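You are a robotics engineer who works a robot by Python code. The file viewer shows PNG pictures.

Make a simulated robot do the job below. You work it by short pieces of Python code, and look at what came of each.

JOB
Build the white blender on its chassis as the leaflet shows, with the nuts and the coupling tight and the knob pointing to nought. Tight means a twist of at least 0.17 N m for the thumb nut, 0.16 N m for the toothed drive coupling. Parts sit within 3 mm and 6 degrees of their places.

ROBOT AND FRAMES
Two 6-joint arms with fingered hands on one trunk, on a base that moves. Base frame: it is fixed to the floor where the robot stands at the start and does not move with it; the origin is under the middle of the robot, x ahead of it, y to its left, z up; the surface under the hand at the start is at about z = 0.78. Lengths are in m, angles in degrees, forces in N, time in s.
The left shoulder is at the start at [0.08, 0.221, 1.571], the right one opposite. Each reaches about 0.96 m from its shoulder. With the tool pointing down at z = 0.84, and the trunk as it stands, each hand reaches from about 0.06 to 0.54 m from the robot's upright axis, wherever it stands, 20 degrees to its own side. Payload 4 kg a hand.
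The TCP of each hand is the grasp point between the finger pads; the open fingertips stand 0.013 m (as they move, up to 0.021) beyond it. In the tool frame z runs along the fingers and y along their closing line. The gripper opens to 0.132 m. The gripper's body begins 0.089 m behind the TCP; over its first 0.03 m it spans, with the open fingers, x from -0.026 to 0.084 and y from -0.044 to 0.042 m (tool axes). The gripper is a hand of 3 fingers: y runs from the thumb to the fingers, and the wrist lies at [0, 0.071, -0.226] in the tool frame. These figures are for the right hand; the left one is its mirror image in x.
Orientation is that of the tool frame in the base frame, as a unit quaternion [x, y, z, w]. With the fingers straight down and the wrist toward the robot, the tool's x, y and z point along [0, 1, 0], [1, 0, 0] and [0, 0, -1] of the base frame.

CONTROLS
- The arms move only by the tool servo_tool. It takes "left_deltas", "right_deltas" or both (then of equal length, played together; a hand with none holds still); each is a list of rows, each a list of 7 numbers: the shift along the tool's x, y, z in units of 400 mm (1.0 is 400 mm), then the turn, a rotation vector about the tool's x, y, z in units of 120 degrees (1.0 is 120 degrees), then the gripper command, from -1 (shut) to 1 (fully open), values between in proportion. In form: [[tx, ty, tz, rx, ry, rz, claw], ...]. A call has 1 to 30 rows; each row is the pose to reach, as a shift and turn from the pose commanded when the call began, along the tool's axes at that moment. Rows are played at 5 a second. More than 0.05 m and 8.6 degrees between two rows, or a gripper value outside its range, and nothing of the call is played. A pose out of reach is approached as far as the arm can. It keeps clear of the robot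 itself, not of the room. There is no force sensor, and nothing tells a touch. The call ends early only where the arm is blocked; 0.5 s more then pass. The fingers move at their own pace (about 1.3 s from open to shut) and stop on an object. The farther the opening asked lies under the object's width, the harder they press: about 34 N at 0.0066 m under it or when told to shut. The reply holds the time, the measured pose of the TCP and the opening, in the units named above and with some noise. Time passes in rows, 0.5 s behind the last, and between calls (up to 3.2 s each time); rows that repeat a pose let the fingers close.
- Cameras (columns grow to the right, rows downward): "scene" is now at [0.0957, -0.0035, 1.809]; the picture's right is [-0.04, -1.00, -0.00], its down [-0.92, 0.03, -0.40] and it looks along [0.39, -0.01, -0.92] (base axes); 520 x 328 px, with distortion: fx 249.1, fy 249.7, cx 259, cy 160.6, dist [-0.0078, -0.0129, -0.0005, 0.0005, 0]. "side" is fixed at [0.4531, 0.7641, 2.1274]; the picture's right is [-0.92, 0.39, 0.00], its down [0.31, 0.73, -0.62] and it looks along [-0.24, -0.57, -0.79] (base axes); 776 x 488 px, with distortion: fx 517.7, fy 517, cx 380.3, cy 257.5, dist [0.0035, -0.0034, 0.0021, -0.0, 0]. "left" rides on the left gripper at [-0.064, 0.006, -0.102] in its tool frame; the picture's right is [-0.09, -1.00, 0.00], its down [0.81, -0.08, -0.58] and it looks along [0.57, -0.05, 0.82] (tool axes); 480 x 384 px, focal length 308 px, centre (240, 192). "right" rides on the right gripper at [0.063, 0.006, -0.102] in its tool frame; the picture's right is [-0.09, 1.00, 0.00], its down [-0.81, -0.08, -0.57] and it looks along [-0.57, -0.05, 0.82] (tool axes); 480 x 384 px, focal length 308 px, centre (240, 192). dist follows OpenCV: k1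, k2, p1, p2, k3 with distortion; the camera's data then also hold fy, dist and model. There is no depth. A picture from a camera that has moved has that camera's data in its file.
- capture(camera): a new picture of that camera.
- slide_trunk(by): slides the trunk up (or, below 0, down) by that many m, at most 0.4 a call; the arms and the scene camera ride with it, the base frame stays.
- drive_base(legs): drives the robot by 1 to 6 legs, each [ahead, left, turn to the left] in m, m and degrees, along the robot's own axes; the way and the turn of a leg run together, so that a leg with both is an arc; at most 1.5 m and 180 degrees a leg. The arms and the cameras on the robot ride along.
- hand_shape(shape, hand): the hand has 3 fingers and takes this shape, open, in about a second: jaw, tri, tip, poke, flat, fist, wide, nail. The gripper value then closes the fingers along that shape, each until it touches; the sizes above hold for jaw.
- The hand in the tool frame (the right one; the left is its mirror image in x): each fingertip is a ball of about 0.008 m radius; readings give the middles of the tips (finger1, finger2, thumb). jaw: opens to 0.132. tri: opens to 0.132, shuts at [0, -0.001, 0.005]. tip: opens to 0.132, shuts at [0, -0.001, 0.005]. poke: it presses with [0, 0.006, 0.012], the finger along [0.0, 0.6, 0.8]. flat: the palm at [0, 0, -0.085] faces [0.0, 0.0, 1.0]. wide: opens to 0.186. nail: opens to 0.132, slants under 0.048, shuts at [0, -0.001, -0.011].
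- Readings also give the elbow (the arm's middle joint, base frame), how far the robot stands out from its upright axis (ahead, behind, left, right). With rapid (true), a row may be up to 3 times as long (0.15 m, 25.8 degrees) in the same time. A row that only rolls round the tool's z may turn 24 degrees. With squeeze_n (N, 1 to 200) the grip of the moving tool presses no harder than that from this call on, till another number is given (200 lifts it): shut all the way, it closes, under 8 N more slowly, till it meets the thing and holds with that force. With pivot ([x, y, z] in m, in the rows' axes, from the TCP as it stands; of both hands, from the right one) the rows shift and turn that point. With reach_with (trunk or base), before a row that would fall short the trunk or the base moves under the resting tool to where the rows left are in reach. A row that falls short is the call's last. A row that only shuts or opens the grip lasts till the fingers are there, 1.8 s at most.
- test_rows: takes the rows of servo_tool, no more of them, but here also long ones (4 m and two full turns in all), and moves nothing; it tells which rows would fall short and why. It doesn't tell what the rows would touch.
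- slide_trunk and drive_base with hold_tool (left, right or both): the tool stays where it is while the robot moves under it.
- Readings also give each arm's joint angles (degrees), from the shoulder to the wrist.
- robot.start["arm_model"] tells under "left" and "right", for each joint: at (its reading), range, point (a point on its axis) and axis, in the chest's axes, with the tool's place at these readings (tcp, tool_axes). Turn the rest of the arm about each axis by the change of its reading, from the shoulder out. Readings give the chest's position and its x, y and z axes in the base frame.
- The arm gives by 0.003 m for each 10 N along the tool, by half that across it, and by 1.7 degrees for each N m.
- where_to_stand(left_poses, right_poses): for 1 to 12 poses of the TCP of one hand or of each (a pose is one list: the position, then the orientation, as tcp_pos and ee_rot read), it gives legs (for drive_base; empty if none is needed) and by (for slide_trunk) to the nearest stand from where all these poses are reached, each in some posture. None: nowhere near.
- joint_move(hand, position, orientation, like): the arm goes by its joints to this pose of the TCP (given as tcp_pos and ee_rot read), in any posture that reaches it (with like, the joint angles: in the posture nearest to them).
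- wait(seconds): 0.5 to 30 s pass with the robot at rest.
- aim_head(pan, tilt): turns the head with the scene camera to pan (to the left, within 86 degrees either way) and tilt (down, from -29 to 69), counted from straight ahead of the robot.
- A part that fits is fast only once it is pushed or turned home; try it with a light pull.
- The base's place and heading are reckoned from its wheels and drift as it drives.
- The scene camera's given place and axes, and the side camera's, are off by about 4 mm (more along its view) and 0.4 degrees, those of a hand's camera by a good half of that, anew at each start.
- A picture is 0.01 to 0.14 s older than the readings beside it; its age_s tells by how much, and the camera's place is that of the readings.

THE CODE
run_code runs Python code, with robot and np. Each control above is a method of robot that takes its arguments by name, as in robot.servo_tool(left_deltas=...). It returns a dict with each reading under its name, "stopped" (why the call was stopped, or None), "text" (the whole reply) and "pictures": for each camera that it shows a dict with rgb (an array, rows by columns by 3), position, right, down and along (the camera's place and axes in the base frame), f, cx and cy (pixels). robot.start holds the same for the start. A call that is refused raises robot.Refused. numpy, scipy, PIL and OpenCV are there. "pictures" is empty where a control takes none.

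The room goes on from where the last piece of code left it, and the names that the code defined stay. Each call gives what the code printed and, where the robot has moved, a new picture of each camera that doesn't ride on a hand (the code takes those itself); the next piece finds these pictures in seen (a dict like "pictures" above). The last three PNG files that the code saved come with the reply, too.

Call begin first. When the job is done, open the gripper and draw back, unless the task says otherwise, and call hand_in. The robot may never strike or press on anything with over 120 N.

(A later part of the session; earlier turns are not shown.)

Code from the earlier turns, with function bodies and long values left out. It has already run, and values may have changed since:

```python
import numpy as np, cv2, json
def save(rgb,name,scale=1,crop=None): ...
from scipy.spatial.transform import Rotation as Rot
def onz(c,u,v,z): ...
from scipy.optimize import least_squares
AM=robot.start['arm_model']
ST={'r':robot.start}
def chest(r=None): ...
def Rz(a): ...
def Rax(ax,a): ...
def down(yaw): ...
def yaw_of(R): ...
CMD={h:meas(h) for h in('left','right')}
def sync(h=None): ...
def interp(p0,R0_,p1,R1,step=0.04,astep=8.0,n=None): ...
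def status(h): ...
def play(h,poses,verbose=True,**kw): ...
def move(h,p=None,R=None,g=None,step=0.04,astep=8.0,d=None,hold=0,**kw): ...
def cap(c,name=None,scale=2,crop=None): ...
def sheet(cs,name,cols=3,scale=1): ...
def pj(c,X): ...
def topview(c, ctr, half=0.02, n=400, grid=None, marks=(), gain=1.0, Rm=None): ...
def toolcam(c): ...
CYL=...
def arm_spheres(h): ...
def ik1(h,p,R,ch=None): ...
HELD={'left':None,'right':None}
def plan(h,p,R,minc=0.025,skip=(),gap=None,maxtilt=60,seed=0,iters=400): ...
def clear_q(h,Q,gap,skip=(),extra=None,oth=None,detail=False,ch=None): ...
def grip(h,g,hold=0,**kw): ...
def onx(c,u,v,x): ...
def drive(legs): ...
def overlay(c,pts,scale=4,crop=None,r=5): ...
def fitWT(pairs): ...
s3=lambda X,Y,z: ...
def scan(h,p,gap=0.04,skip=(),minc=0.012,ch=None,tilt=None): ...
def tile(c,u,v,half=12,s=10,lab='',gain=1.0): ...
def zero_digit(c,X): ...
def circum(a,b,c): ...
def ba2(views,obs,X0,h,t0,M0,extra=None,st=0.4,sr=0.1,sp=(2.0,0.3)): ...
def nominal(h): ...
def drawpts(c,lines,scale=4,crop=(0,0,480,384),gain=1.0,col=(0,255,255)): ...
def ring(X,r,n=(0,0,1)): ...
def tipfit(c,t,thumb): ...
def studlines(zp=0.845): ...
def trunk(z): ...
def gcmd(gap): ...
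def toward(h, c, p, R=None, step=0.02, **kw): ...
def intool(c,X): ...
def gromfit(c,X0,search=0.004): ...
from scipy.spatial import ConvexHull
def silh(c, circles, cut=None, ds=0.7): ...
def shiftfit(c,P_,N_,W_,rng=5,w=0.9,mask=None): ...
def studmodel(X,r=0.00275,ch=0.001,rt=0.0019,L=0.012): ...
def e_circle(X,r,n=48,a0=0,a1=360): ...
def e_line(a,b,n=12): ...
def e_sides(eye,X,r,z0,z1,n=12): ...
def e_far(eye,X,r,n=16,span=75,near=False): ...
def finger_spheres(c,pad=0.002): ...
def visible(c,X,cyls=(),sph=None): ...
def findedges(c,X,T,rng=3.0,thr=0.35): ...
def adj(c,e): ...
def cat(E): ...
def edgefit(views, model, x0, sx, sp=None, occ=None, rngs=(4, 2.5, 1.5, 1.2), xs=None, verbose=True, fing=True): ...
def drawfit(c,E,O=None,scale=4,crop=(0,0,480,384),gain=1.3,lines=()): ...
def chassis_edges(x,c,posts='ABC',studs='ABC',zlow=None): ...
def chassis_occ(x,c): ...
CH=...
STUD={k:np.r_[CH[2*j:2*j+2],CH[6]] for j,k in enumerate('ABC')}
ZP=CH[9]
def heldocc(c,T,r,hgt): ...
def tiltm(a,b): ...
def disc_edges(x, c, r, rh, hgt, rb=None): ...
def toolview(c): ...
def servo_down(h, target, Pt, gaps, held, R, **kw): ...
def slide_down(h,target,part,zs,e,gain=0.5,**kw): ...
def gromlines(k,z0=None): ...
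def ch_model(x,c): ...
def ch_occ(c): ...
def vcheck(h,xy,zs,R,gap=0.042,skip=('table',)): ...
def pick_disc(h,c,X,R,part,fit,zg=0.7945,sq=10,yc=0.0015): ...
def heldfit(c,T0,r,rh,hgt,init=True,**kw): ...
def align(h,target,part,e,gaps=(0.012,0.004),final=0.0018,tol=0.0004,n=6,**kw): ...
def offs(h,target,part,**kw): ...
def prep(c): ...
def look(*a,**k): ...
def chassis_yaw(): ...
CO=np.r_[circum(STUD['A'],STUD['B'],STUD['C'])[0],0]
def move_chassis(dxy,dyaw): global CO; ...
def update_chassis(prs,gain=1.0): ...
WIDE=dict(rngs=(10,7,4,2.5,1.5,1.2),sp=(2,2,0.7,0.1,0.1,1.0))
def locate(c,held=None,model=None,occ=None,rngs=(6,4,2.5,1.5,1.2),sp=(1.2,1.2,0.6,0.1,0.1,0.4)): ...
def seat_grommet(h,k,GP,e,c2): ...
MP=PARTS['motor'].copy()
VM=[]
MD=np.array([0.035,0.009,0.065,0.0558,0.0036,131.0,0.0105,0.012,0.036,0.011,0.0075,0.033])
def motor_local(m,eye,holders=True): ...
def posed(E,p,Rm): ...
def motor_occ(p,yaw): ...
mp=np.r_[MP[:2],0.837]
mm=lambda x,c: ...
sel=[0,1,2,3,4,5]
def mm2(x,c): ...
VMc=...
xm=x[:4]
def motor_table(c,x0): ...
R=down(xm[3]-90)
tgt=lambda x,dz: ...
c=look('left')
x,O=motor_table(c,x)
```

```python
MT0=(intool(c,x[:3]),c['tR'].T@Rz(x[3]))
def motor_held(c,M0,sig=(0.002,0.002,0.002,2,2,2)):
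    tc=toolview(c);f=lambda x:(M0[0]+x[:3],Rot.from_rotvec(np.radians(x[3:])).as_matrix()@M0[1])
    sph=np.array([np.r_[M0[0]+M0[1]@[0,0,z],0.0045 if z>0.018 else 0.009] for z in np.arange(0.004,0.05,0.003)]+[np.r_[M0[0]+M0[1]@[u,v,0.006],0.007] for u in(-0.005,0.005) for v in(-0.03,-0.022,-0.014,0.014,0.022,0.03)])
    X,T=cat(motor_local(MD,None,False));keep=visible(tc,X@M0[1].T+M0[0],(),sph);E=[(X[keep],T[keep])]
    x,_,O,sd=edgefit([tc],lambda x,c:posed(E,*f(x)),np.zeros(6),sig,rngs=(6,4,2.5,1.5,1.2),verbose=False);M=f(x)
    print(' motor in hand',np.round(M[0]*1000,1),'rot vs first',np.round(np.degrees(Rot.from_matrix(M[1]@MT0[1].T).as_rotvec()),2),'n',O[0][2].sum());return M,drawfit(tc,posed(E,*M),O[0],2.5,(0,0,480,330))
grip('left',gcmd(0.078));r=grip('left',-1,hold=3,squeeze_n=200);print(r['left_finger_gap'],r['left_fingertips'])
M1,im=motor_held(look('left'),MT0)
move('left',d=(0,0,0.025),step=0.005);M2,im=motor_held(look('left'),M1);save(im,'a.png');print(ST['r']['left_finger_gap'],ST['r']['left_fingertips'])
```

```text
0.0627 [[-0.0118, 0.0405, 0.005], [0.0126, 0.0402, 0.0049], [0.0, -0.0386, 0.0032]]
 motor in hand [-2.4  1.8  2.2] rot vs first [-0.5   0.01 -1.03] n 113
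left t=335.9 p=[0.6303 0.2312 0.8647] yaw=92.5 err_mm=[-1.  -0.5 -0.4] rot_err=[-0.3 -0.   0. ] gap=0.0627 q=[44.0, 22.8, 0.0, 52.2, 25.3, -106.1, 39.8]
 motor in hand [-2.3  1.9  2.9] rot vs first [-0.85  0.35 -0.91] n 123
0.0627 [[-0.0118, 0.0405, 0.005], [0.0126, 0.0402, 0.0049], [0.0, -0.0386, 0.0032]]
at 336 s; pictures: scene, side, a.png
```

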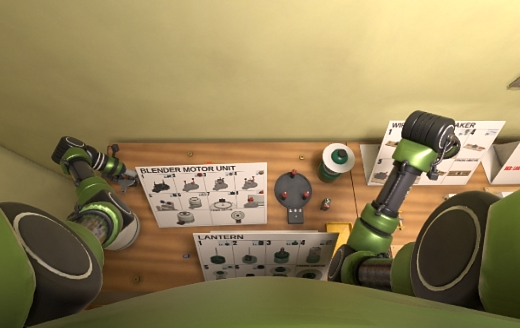

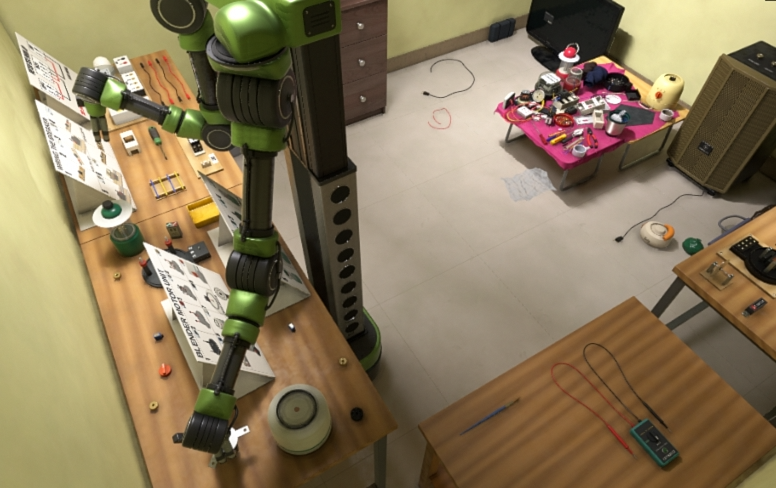

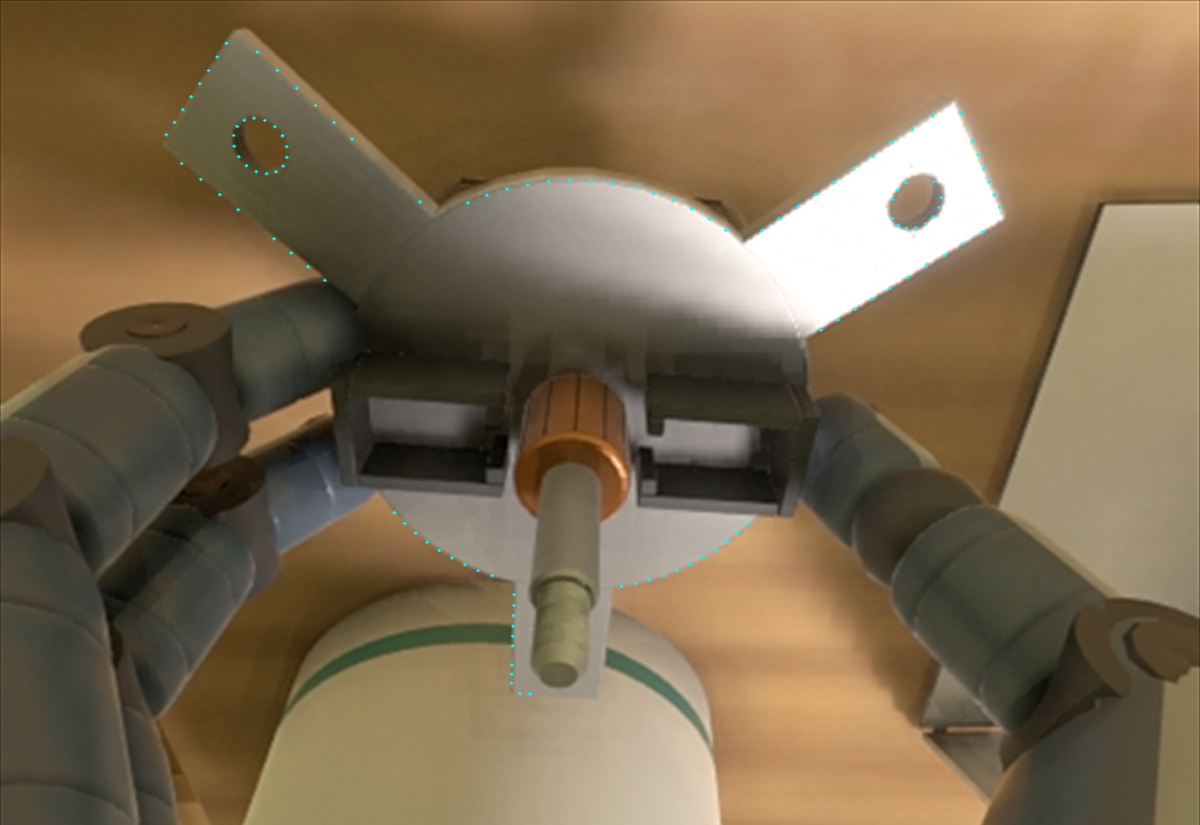

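```python
def motor_spheres(M):
    L=[(np.array([0.058*np.cos(np.radians(a)),0.058*np.sin(np.radians(a)),-0.001]),0.012) for a in(0,131,-131)]+[(np.array([0.04*np.cos(np.radians(a)),0.04*np.sin(np.radians(a)),-0.001]),0.012) for a in(0,131,-131)]
    L+=[(np.array([u,v,-0.022]),0.022) for u in(-0.012,0.012) for v in(-0.018,0.018)]+[(np.array([u,v,-0.042]),0.016) for u in(-0.012,0.012) for v in(-0.012,0.012)]
    return np.array([np.r_[M[0]+M[1]@p,r] for p,r in L])
HELD['left']=motor_spheres(M2);CYL.pop('motor')
def tool_for(M,p,Rm): R=Rm@M[1].T;return np.array(p)-R@M[0],Rot.from_matrix(R).as_matrix()
def lean(h,p,a):
    cp,cR=chest();sh=cp+cR@np.array(AM[h]['point'][0]);d=(np.array(p)-sh)*[1,1,0];return Rax(np.cross([0,0,-1],d),a)
cy=chassis_yaw()
for z,a in((0.965,12),(0.94,8),(0.92,4),(0.90,0),(0.857,0)):
    p,R=tool_for(M2,np.r_[CO[:2],z],lean('left',CO,a)@Rz(cy));q,m=ik1('left',p,R);print(z,a,round(m,1),np.round(q),clear_q('left',q[None],0.065,(),HELD['left'],arm_spheres('right'),True),clear_q('left',q[None],0.065,('chassis',),HELD['left'],arm_spheres('right'),True))
move('left',d=(0,0,0.025),step=0.01,verbose=False)
goalM=tool_for(M2,np.r_[CO[:2],0.965],lean('left',CO,12)@Rz(cy));sync('left')
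for mt in(25,32,40,50):
    try: pp=plan('left',*goalM,iters=2500,minc=0.028,maxtilt=mt);break
    except RuntimeError as ex: print(mt,ex)
print(np.array([np.r_[x[0],yaw_of(x[1]),np.degrees(np.arccos(-x[1][2,2]))] for x in pp])[::3])
```

```text
0.965 12 -1.3 [ -56.   18.    0.   77.  -26. -116.  -41.] (0.026, 'chassis', (0, 43)) (0.037, 'fixed', (0, 19))
0.94 8 0.4 [ -55.   21.    0.   68.  -25. -115.  -40.] (0.002, 'chassis', (0, 43)) (0.042, 'fixed', (0, 19))
0.92 4 2.2 [ -55.   25.    0.   59.  -25. -113.  -39.] (-0.017, 'chassis', (0, 43)) (0.045, 'fixed', (0, 19))
0.9 0 5.2 [ -55.   30.    0.   46.  -24. -110.  -38.] (-0.036, 'chassis', (0, 43)) (0.049, 'table', (0, 43))
0.857 0 10.2 [-55.  37.   0.  25. -23. -97. -33.] (-0.067, 'chassis', (0, 43)) (0.006, 'table', (0, 44))
25 goal out of reach -1.309839409172298 [ -55.4899   18.0685    0.       77.32    -26.1254 -116.3098  -40.9136]
32 goal out of reach -1.309839409172298 [ -55.4899   18.0685    0.       77.32    -26.1254 -116.3098  -40.9136]
40 goal out of reach -1.309839409172298 [ -55.4899   18.0685    0.       77.32    -26.1254 -116.3098  -40.9136]
50 goal out of reach -1.309839409172298 [ -55.4899   18.0685    0.       77.32    -26.1254 -116.3098  -40.9136]
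[[   0.6922   -0.4023    0.9451 -123.8561    4.6365]
 [   0.7476   -0.3303    0.9812 -115.6571    8.3611]
 [   0.7858   -0.2421    0.9864 -104.2506    2.7459]
 [   0.8044   -0.1477    0.995   -92.8468    3.3992]
 [   0.8025   -0.0517    1.0071  -81.4663    9.0465]
 [   0.78      0.0413    1.0227  -70.1293   14.7725]
 [   0.7356    0.1284    1.0372  -60.9246   19.436 ]
 [   0.6663    0.2043    1.039   -59.3101   20.0716]
 [   0.5829    0.2619    1.0445  -57.3995   20.9075]
 [   0.4904    0.2987    1.054   -55.3073   22.3237]
 [   0.3941    0.3136    1.0678  -53.2521   24.6765]
 [   0.3215    0.2888    1.0342  -57.0077   21.7526]
 [   0.2994    0.2309    0.9512  -62.6506   12.5808]
 [   0.321     0.1734    0.8698  -65.3064    3.2287]]
at 337 s; pictures: scene, side
```

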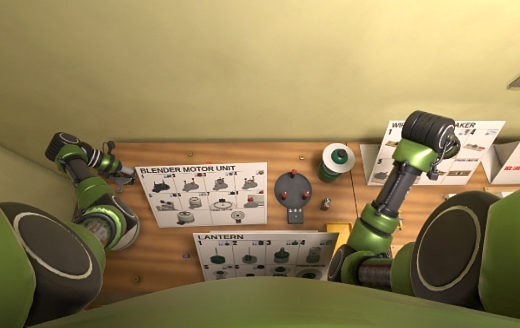

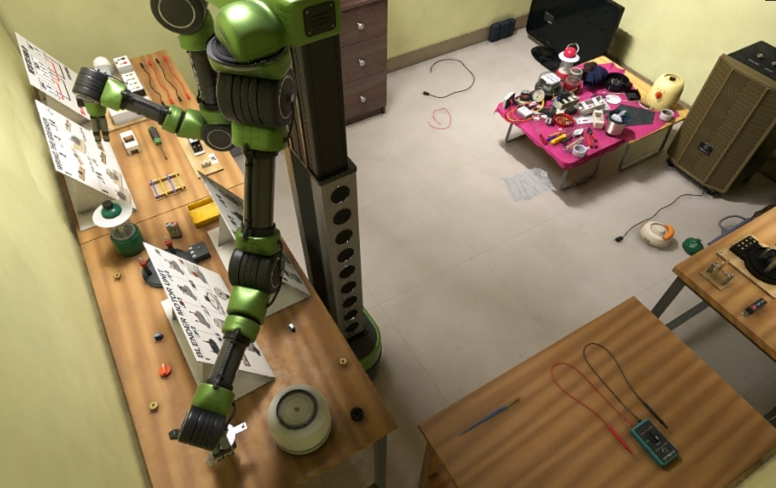

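```python
def mpose(z,a): Rm=lean('left',CO,a)@Rz(chassis_yaw());return np.r_[CO[:2],z-0.035]+Rm@[0,0,0.035],Rm
DESC=((0.975,27),(0.945,18),(0.92,9),(0.90,2),(0.892,0))
for z,a in DESC:
    p,R=tool_for(M2,*mpose(z,a));q,m=ik1('left',p,R);S=HELD['left'];X=S[:,:3]@R.T+p
    d=min((np.hypot(np.maximum(np.linalg.norm(X[:,:2]-STUD[k][:2],axis=1)-r,0),np.maximum(X[:,2]-zt,0))-S[:,3]).min() for k in 'ABC' for r,zt in((0.003,0.877),(0.0101,0.854)))
    print(z,a,round(m,1),np.round(q),clear_q('left',q[None],0.065,('chassis',),HELD['left'],arm_spheres('right'),True),'studs %.3f'%d)
goalM=tool_for(M2,*mpose(*DESC[0]));sync('left');pp=None
for mt in(32,40,50):
    try: pp=plan('left',*goalM,iters=2500,minc=0.028,maxtilt=mt);break
    except RuntimeError as ex: print(mt,ex)
if pp: print(np.array([np.r_[x[0],yaw_of(x[1]),np.degrees(np.arccos(-x[1][2,2]))] for x in pp])[::3])
```

```text
0.975 27 8.1 [ -56.    6.    0.   94.  -26. -107.  -35.] (0.02, 'fixed', (0, 19)) studs 0.048
0.945 18 5.2 [ -56.   12.    0.   82.  -25. -110.  -37.] (0.026, 'fixed', (0, 19)) studs 0.026
0.92 9 3.8 [ -55.   20.    0.   67.  -25. -111.  -38.] (0.038, 'fixed', (0, 19)) studs 0.012
0.9 2 5.3 [ -55.   28.    0.   51.  -24. -110.  -38.] (0.048, 'table', (0, 43)) studs 0.008
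0.892 0 7.1 [ -55.   31.    0.   44.  -24. -108.  -37.] (0.041, 'table', (0, 43)) studs 0.002
plan left: 29 rows, clear (0.021, 'fixed', (132, 19)) goal q [ -56.    6.    0.   94.  -26. -107.  -35.] max tilt 31
[[  0.6525   0.232    0.8975  88.6224   6.0954]
 [  0.7156   0.2183   0.9398  77.7781  23.6188]
 [  0.7556   0.1383   0.9415  60.9351  28.5267]
 [  0.7583   0.0423   0.9093  42.7803  24.7492]
 [  0.7903  -0.0428   0.9183  20.3871  27.3157]
 [  0.8124  -0.1338   0.9356  -2.8427  30.0578]
 [  0.8157  -0.2281   0.9571 -23.7154  30.5263]
 [  0.7976  -0.3194   0.9805 -43.8291  31.0195]
 [  0.7479  -0.4027   1.0008 -62.1938  30.1356]
 [  0.6859  -0.4133   0.981  -81.3968  26.75  ]]
at 337 s; pictures: none, as the robot has not moved
```

```python
def subdiv(h,poses,k=2):
    out=[];a=CMD[h]
    for p,R,g in poses: out+=[(x,y,g) for x,y in interp(a[0],a[1],p,R,n=k)];a=(p,R)
    return out
slow=subdiv('left',pp);Mk=M2
for i in range(0,len(slow),16):
    play('left',slow[i:i+16],verbose=False);sync('left');Mk,im=motor_held(look('left',w=0),Mk)
    if np.degrees(Rot.from_matrix(Mk[1]@M2[1].T).magnitude())>6 or np.linalg.norm(Mk[0]-M2[0])>0.003: print('slipping');break
print(status('left'));save(im,'a.png')
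```

```text
motor in hand [-2.6  1.8  3.3] rot vs first [-0.35  2.87 -1.43] n 124
 motor in hand [-2.8  1.8  3.5] rot vs first [ 1.69  1.95 -1.96] n 133
 motor in hand [-2.8  1.9  3.4] rot vs first [ 1.8   1.87 -2.17] n 126
 motor in hand [-3.1  1.6  3.5] rot vs first [ 1.02 -0.5  -2.21] n 122
left t=351.7 p=[ 0.6719 -0.4028  0.9731] yaw=-86.0 err_mm=[0. 0. 0.] rot_err=[0. 0. 0.] gap=0.0623 q=[-56.6, 4.9, 0.0, 95.0, -25.7, -107.0, -35.2]
at 352 s; pictures: scene, side, a.png
```

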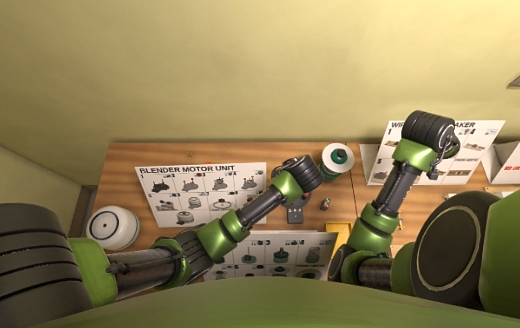

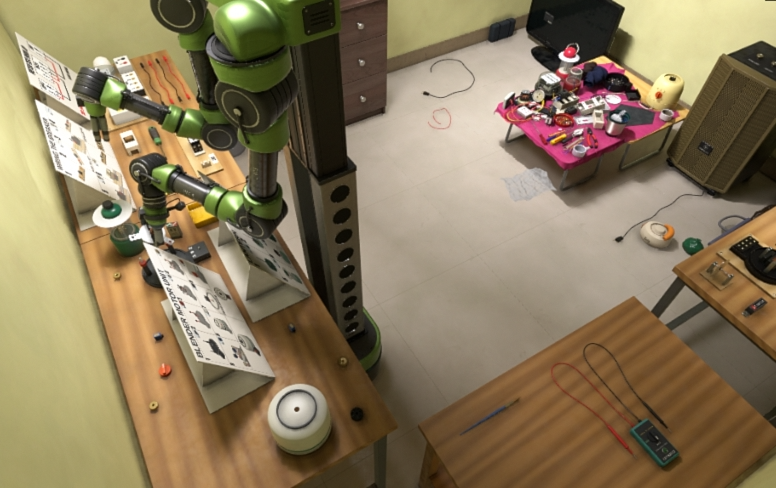

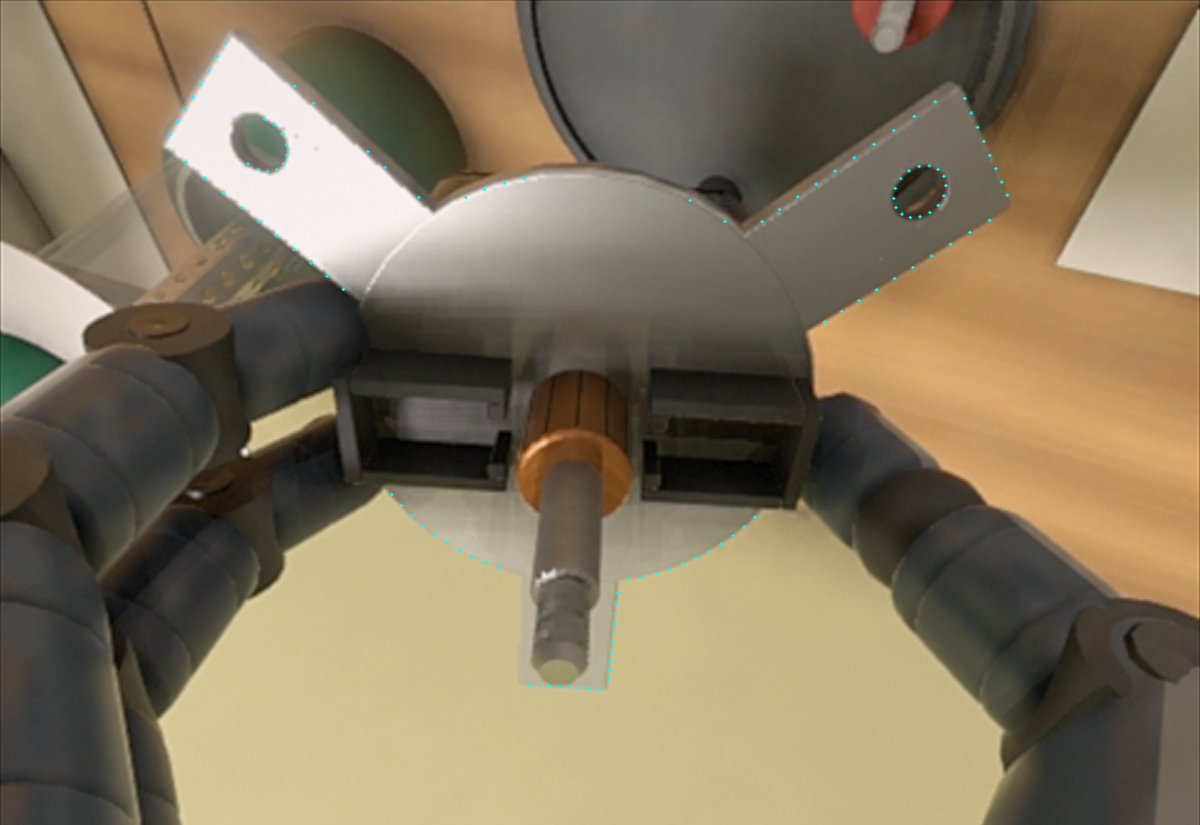

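```python
for z,a in DESC[1:3]:
    move('left',*tool_for(Mk,*mpose(z,a)),step=0.008,astep=3,verbose=False);sync('left');Mk,im=motor_held(look('left',w=0),Mk)
move('left',*tool_for(Mk,*mpose(0.905,3)),step=0.005,astep=3,verbose=False);sync('left')
def motor_mask_spheres(M):
    L=[np.r_[M[0]+M[1]@[r*np.cos(np.radians(a)),r*np.sin(np.radians(a)),-0.001],0.0125] for a in(0,131,-131) for r in(0.038,0.048,0.058)]
    L+=[np.r_[M[0]+M[1]@[u,v,-0.002],0.014] for u in(-0.024,-0.012,0,0.012,0.024) for v in(-0.024,-0.012,0,0.012,0.024) if np.hypot(u,v)<0.028]
    L+=[np.r_[M[0]+M[1]@[u,v,-0.02],0.017] for u in(-0.012,0.012) for v in(-0.02,0,0.02)]
    return np.array(L)
_finger_spheres=finger_spheres
def finger_spheres(c,pad=0.002):
    S=_finger_spheres(c,pad)
    if c.get('mask') is not None: X=c['mask'];S=np.vstack([S,np.c_[X[:,:3]@c['tR'].T+c['tp'],X[:,3]]])
    return S
def motor_offs(Mk,**kw):
    c=look('left');M,im=motor_held(c,Mk);c['mask']=motor_mask_spheres(M);c2=locate(c,**kw)
    p=c2['tp']+c2['tR']@M[0];Rm=c2['tR']@M[1];H={k:p+Rm@(Rz(a)@[MD[3],0,-0.003])-STUD[k] for k,a in(('C',0),('A',130.9),('B',-130.9))}
    rv=np.degrees(Rot.from_matrix(Rm@Rz(chassis_yaw()).T).as_rotvec());e=p-np.r_[CO[:2],STUD['A'][2]+0.003]
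    print('\n   centre',np.round(e*1000,1),'rot',np.round(rv,2),'holes',{k:np.round(v*1000,1).tolist() for k,v in H.items()});c2['M']=M;c2['e']=e;c2['rv']=rv;c2['p']=p;return M,c2
def show_motor(c2,name='a.png'):
    M=c2['M'];E=posed(posed(motor_local(MD,None,False),*M),c2['tp'],c2['tR'])
    save(drawfit(c2,ch_model(0,c2),c2['O'],3,(0,0,480,300),lines=[e[0] for e in E]),name)
Mk,c2=motor_offs(Mk,**WIDE);show_motor(c2)
```

```text
motor in hand [-3.1  1.7  3.5] rot vs first [ 1.57  0.81 -2.48] n 132
 motor in hand [-3.6  1.2  5.7] rot vs first [-1.22  2.86 -3.18] n 126
 motor in hand [-3.4  1.2  6.1] rot vs first [-2.08  3.73 -2.87] n 133
[n 30 mad 0.21 d [-0.2  0.6  0.9] -0.3]
   centre [-1.3  1.4 25.1] rot [-2.48 -3.25 -0.63] holes {'C': [-1.0, 0.7, 28.0], 'A': [-0.7, 1.7, 21.2], 'B': [-1.7, 1.4, 25.4]}
at 356 s; pictures: scene, side, a.png
```

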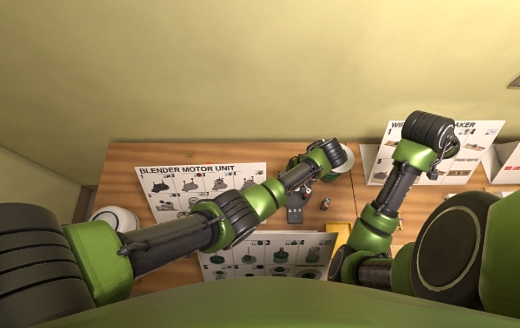

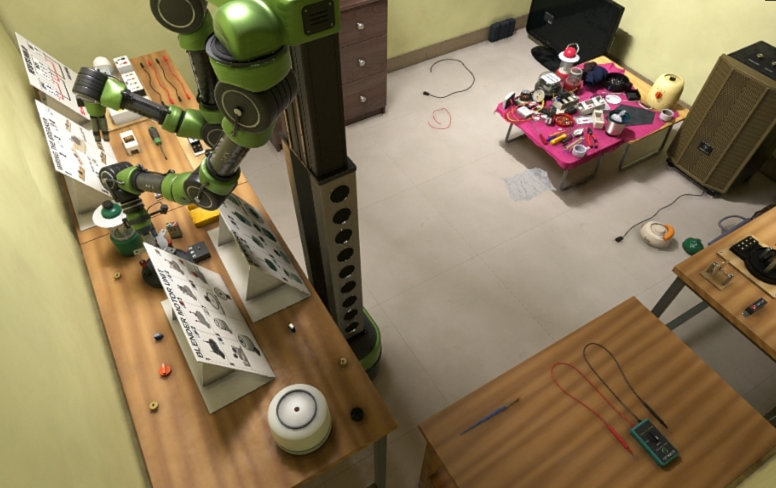

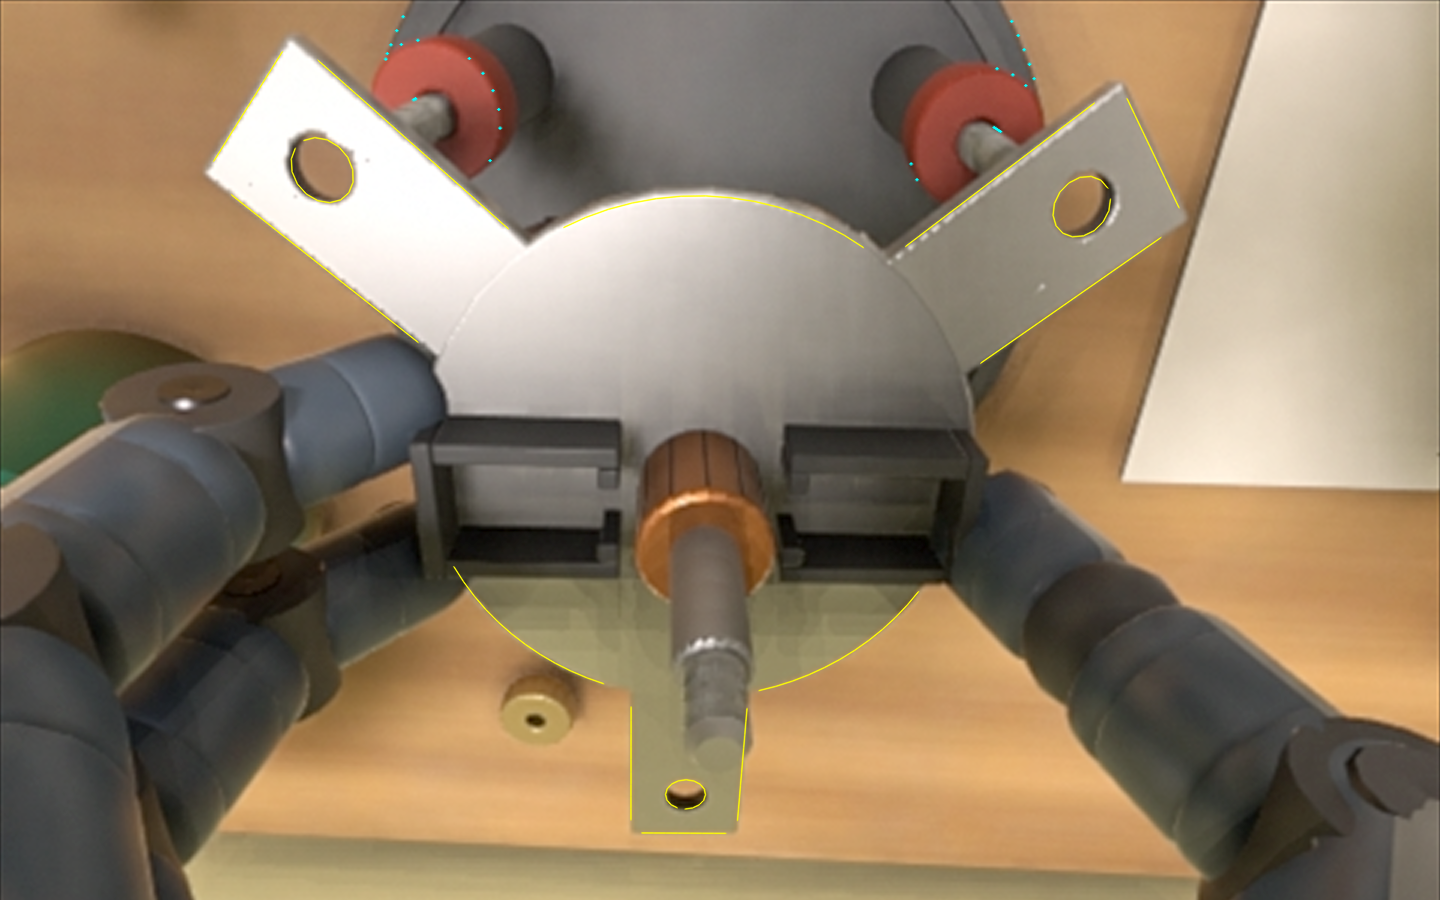

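```python
def motor_maskimg(c,M,dil=2):
    tc=toolcam(c);im=np.zeros((384,480),np.uint8);W=lambda X:np.array(X,float)@M[1].T+M[0]
    def hull(X): p=pj(tc,W(X));cv2.fillConvexPoly(im,np.round(p[ConvexHull(p).vertices]-.5).astype(np.int32),1)
    for a in(0,130.9,-130.9): hull(np.array([[u,v,z] for u in(0.02,0.0652) for v in(-0.0092,0.0092) for z in(0,-0.003)])@Rz(a).T)
    hull(np.vstack([ring((0,0,0),0.036),ring((0,0,-0.003),0.036)]));hull([[u,v,z] for u in(-0.027,0.027) for v in(-0.031,0.031) for z in(-0.005,-0.04)])
    return cv2.dilate(im,np.ones((2*dil+1,2*dil+1),np.uint8))
_visible=visible
def visible(c,X,cyls=(),sph=None):
    v=_visible(c,X,cyls,sph)
    if c.get('maskimg') is not None:
        p=np.clip(pj(c,X).astype(int),0,[479,383]);v&=c['maskimg'][p[:,1],p[:,0]]==0
    return v
def ch_model(x,c):
    E=[];eye=c['position']
    for j,k in enumerate('ABC'):
        q=CH[2*j:2*j+2]
        E+=e_sides(eye,q,CH[7],ZP+0.0135,CH[6]-0.001,24)+[e_circle(np.r_[q,CH[6]],CH[14],14),e_circle(np.r_[q,ZP+0.012],0.0101,10)]
    return E+[e_circle(np.r_[CH[10:12],CH[13]],CH[12],300)]
def motor_offs(Mk,**kw):
    c=look('left',w=0.5);M,im=motor_held(c,Mk);c['maskimg']=motor_maskimg(c,M);c2=locate(c,**kw)
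    p=c2['tp']+c2['tR']@M[0];Rm=c2['tR']@M[1];H={k:p+Rm@(Rz(a)@[MD[3],0,-0.003])-STUD[k] for k,a in(('C',0),('A',130.9),('B',-130.9))}
    rv=np.degrees(Rot.from_matrix(Rm@Rz(chassis_yaw()).T).as_rotvec());e=p-np.r_[CO[:2],STUD['A'][2]+0.003]
    print('\n   centre',np.round(e*1000,1),'rot',np.round(rv,2),'holes',{k:np.round(v*1000,1).tolist() for k,v in H.items()},ST['r']['left_finger_gap']);c2['M']=M;c2['e']=e;c2['rv']=rv;c2['p']=p;return M,c2
def motor_step(c2,gap,gt=0.8,gr=0.8):
    dR=Rot.from_rotvec(-np.radians(c2['rv'])*gr).as_matrix();p0,R0_=CMD['left'];piv=p0+R0_@c2['M'][0]
    d=np.r_[-gt*c2['e'][:2],gap-c2['e'][2]];move('left',piv+d+dR@(p0-piv),dR@R0_,step=0.003,astep=1.5,verbose=False)
motor_step(c2,0.016,1,1);Mk,c2=motor_offs(Mk,sp=(1,1,0.6,0.1,0.1,0.3))
motor_step(c2,0.008);Mk,c2=motor_offs(Mk,sp=(1,1,0.6,0.1,0.1,0.3));show_motor(c2)
```

```text
motor in hand [-3.4  1.2  6.1] rot vs first [-2.23  4.06 -2.85] n 139
[n 48 mad 0.11 d [0.3 0.  1.2] -0.4]
   centre [-0.5  0.4 16.5] rot [-0.15 -0.33 -0.36] holes {'C': [-0.3, 0.0, 16.8], 'A': [-0.4, 0.7, 16.2], 'B': [-0.8, 0.4, 16.5]} 0.0618
 motor in hand [-4.3  1.3  7.7] rot vs first [-0.37  7.1  -3.5 ] n 39
[n 17 mad 0.08 d [-0.1  0.3  0.6] 0.2]
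   centre [ 0.4 -0.6  5. ] rot [ 2.06 -2.79  1.21] holes {'C': [0.5, 0.7, 8.0], 'A': [-0.3, -1.3, 4.2], 'B': [1.6, -1.2, 1.8]} 0.0481
at 360 s; pictures: scene, side, a.png
```

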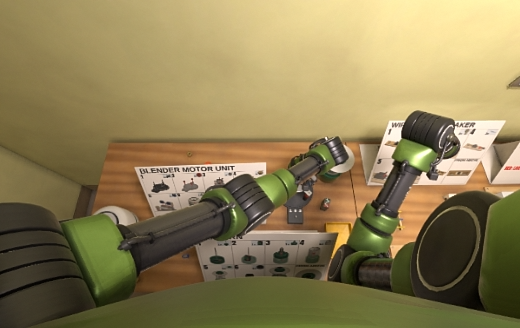

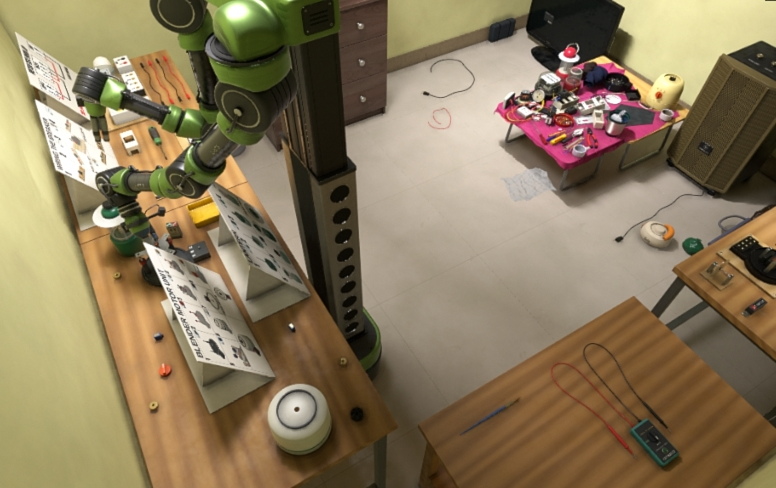

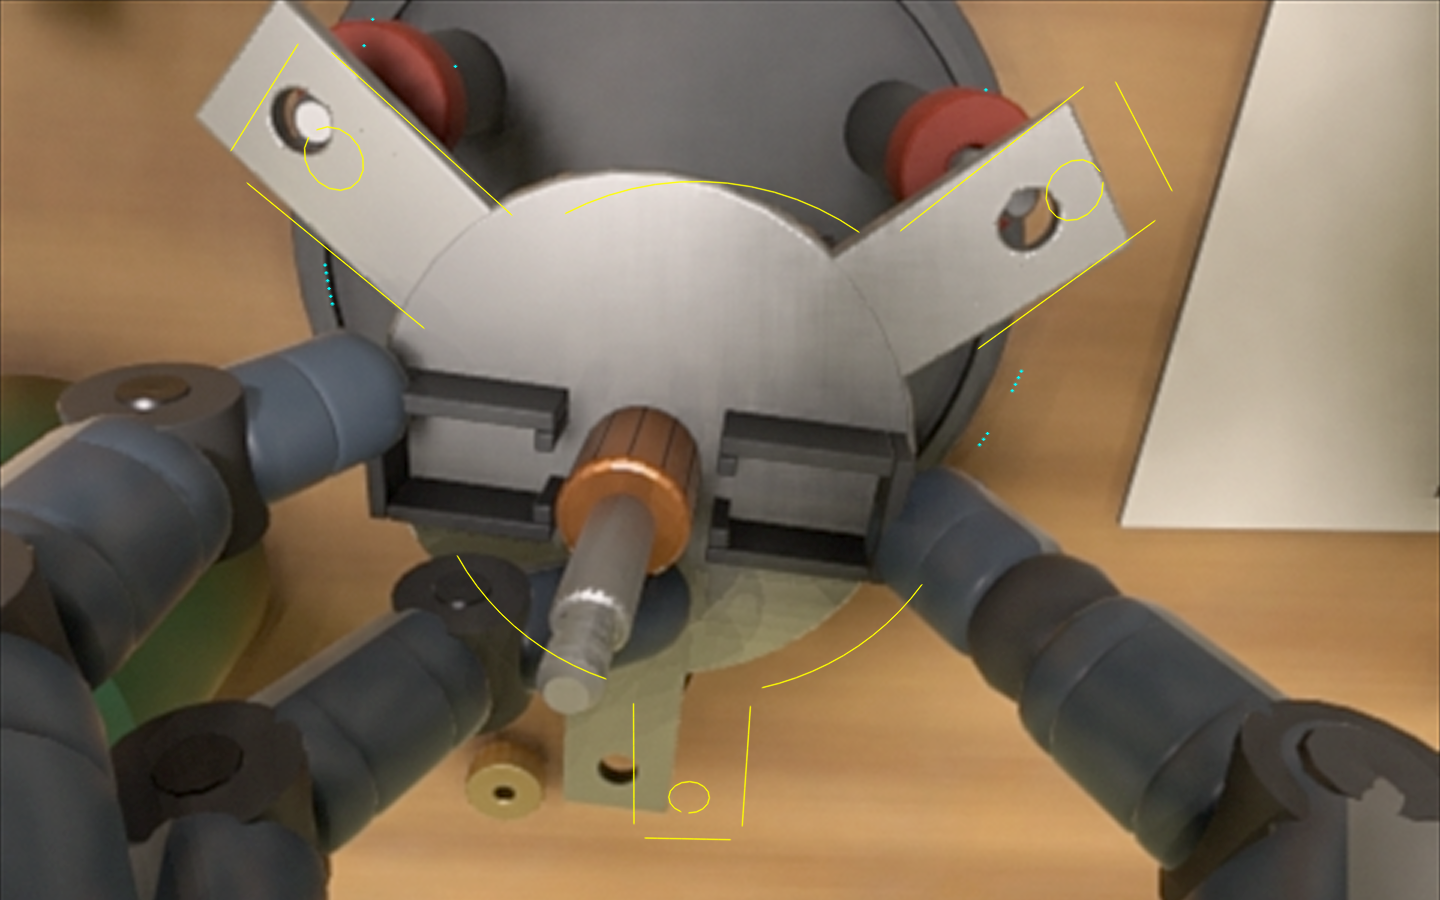

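```python
c=look('left',w=0);print(c['tips'],status('left'))
def pnp_motor(c,pts):
    tc=toolcam(c);L=np.array([Rz(a)@[MD[3],0,0] for a in(0,130.9,-130.9)]+[[0,0,0.0495]])
    f=lambda x:(M2[0]+x[:3]/1000,Rot.from_rotvec(np.radians(x[3:])).as_matrix()@M2[1])
    s=least_squares(lambda x:(pj(tc,L@f(x)[1].T+f(x)[0])-pts).ravel(),np.zeros(6));print('res',np.round(s.fun,1));return f(s.x)
Mk=pnp_motor(c,np.array([(206,255.7),(342.7,73.3),(100.7,40),(189,231.5)]));Mk,im=motor_held(c,Mk)
p=c['tp']+c['tR']@Mk[0];Rm=c['tR']@Mk[1];print('motor world',p,np.degrees(Rot.from_matrix(Rm@Rz(chassis_yaw()).T).as_rotvec()))
for k,a in(('C',0),('A',130.9),('B',-130.9)): print(k,p+Rm@(Rz(a)@[MD[3],0,0]),STUD[k])
print('tips seen',onz(c,104,41,0.8768),onz(c,340,67.7,0.8768))
save(im,'a.png');S=cap('scene');save(S['rgb'],'b.png',8,(250,130,360,240))
```

```text
[[-0.012   0.0446  0.0057]
 [ 0.012   0.009  -0.001 ]
 [ 0.0002 -0.03    0.0026]] left t=359.5 p=[ 0.6893 -0.4199  0.8921] yaw=-84.4 err_mm=[ 0.9 -0.1 -1.4] rot_err=[-0.2  0.1 -0.1] gap=0.0481 q=[-54.5, 34.2, 0.0, 37.6, -23.0, -107.2, -39.9]
res [ 0.1 -0.4  0.9  0.7 -1.   0.6  0.  -0.8]
 motor in hand [-3.4  8.9 11.3] rot vs first [3.29 4.37 0.77] n 133
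motor world [ 0.6856 -0.4287  0.8802] [ 5.1486  0.4176 -3.3875]
C [ 0.7413 -0.4241  0.8804] [ 0.7389 -0.4125  0.8768]
A [ 0.6457 -0.3898  0.8839] [ 0.6417 -0.3838  0.8768]
B [ 0.6527 -0.4736  0.8763] [ 0.6536 -0.4672  0.8768]
tips seen [ 0.6524 -0.4725  0.8768] [ 0.6447 -0.3885  0.8768]
at 360 s; pictures: a.png, b.png
```

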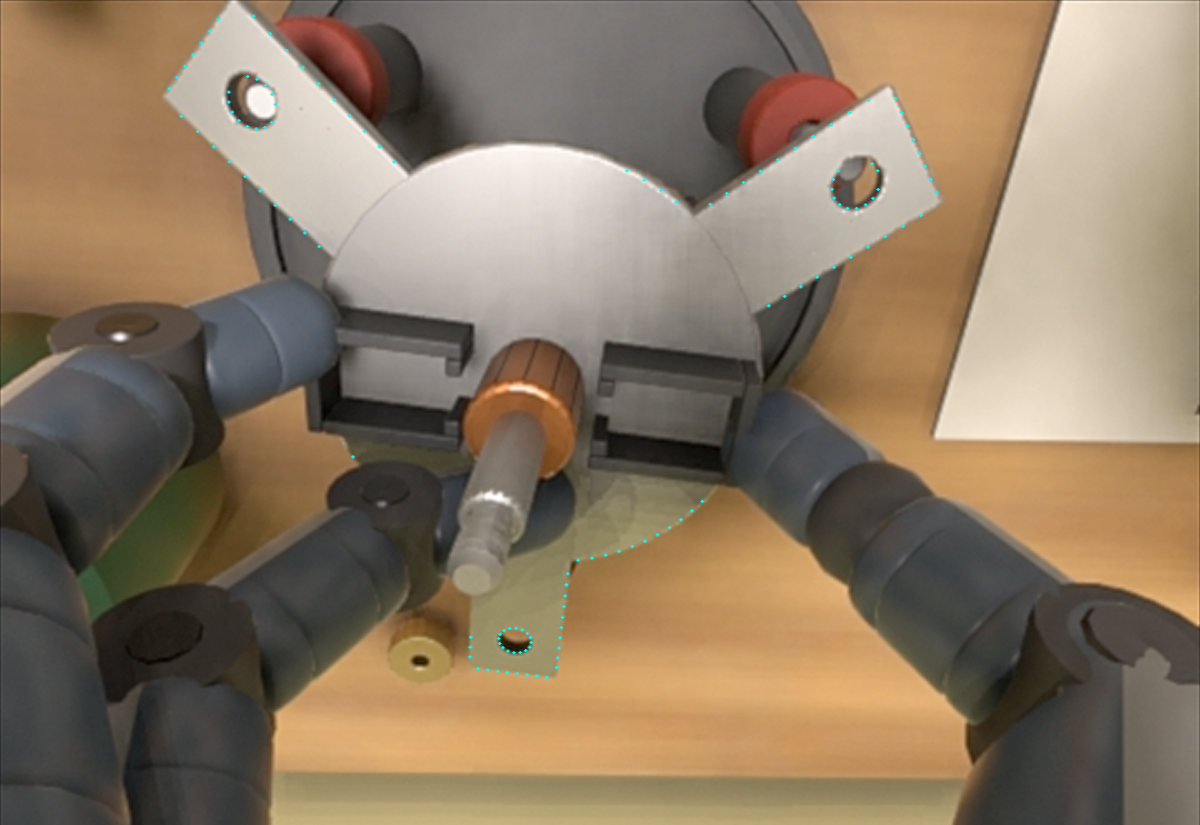

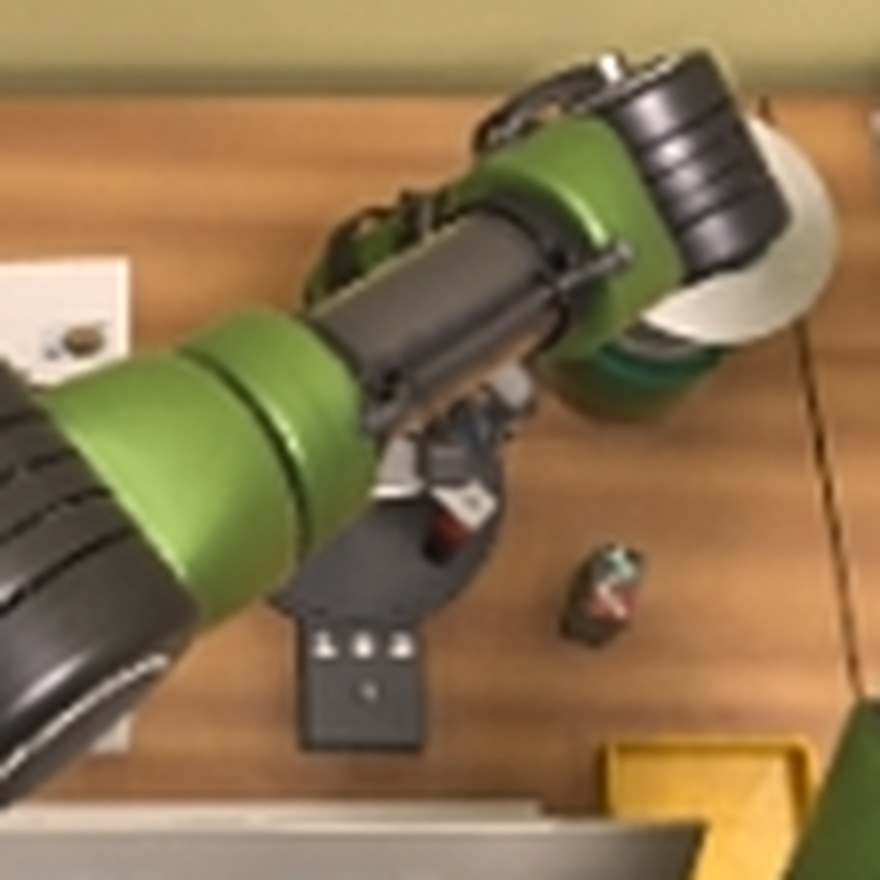

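```python
move_chassis(np.array([0.6849,-0.4272])-CO[:2],5.24-chassis_yaw())
TI=dict(sp=(1.5,1.5,0.5,0.1,0.1,0.8))
def motor_offs(Mk,w=0,**kw):
    c=look('left',w=w);M,im=motor_held(c,Mk);c['maskimg']=motor_maskimg(c,M);c2=locate(c,**kw)
    p=c2['tp']+c2['tR']@M[0];Rm=c2['tR']@M[1];H={k:p+Rm@(Rz(a)@[MD[3],0,-0.003])-STUD[k] for k,a in(('C',0),('A',130.9),('B',-130.9))}
    rv=np.degrees(Rot.from_matrix(Rm@Rz(chassis_yaw()).T).as_rotvec());e=p+Rm@[0,0,-0.003]-np.r_[CO[:2],STUD['A'][2]]
    print('\n   centre',np.round(e*1000,1),'rot',np.round(rv,2),'holes',{k:np.round(v*1000,1).tolist() for k,v in H.items()},ST['r']['left_finger_gap']);c2['M']=M;c2['e']=e;c2['rv']=rv;c2['p']=p;return M,c2
Mk,c2=motor_offs(Mk,**TI);show_motor(c2)
```

```text
chassis [ 0.6849 -0.4272] yaw 5.24
 motor in hand [-3.4  8.9 11.3] rot vs first [3.24 4.37 0.77] n 133
[n 50 mad 0.10 d [-0.1 -0.4  0.7] -0.2]
   centre [ 0.6 -1.6  1.2] rot [ 5.09  0.27 -0.71] holes {'C': [0.8, -2.3, 1.3], 'A': [0.9, -1.2, 4.8], 'B': [-0.0, -1.2, -2.7]} 0.0481
at 360 s; pictures: a.png
```

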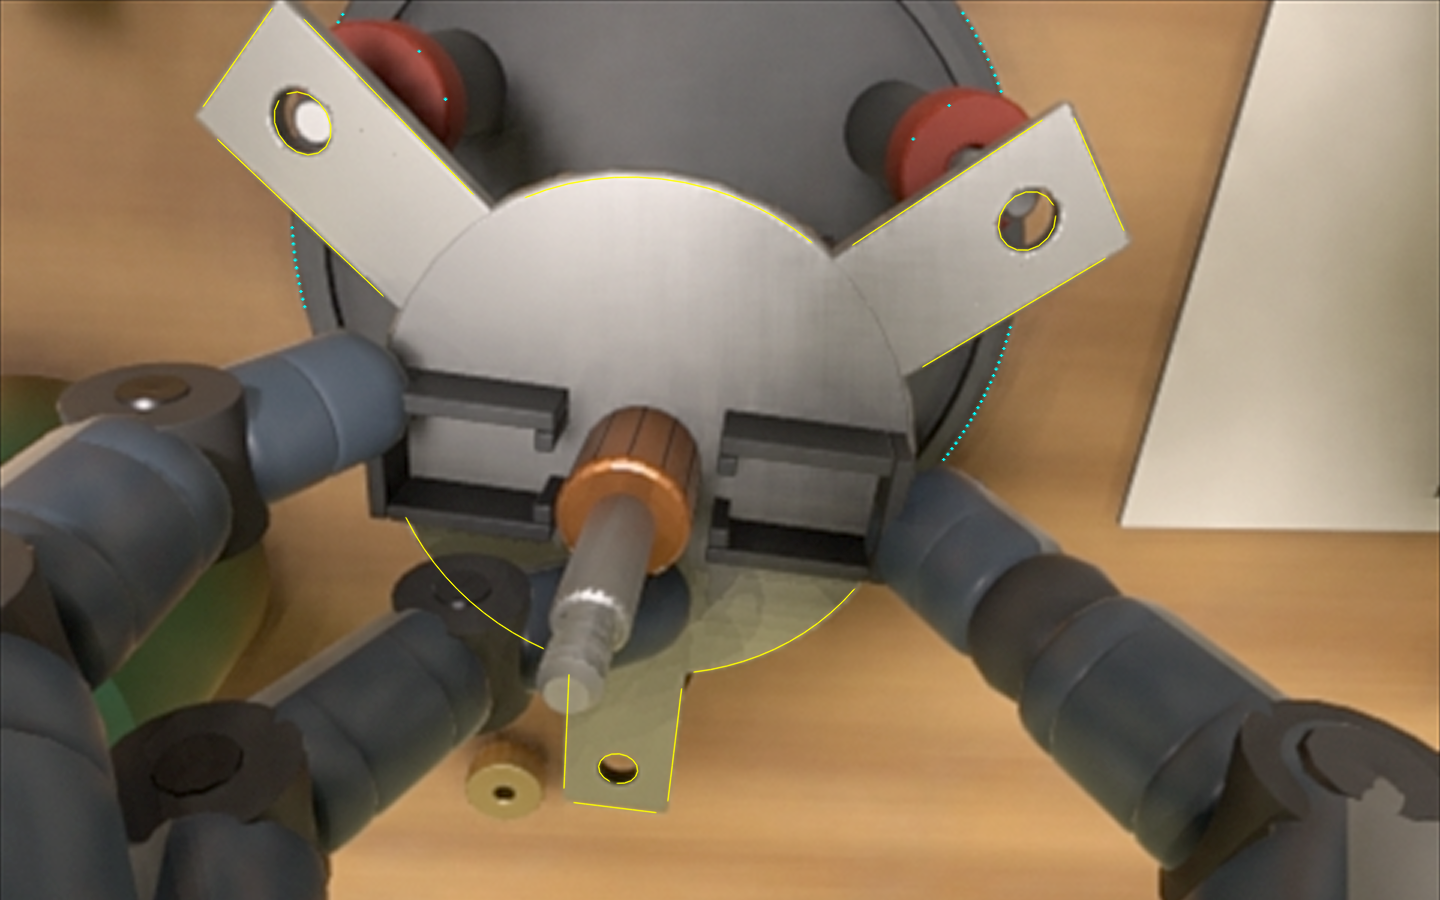

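```python
motor_step(c2,0.0008,0.9,0.9);Mk,c2=motor_offs(Mk,**TI);show_motor(c2)
```

```text
motor in hand [-3.8  8.9 11. ] rot vs first [4.01 3.61 0.65] n 138
[n 49 mad 0.07 d [1.6 1.2 0.2] 0.4]
   centre [-0.8 -0.2  1.8] rot [1.4  0.73 0.59] holes {'C': [-0.7, 0.4, 1.2], 'A': [-1.3, -0.6, 3.3], 'B': [-0.3, -0.7, 1.1]} 0.0481
at 361 s; pictures: scene, side, a.png
```

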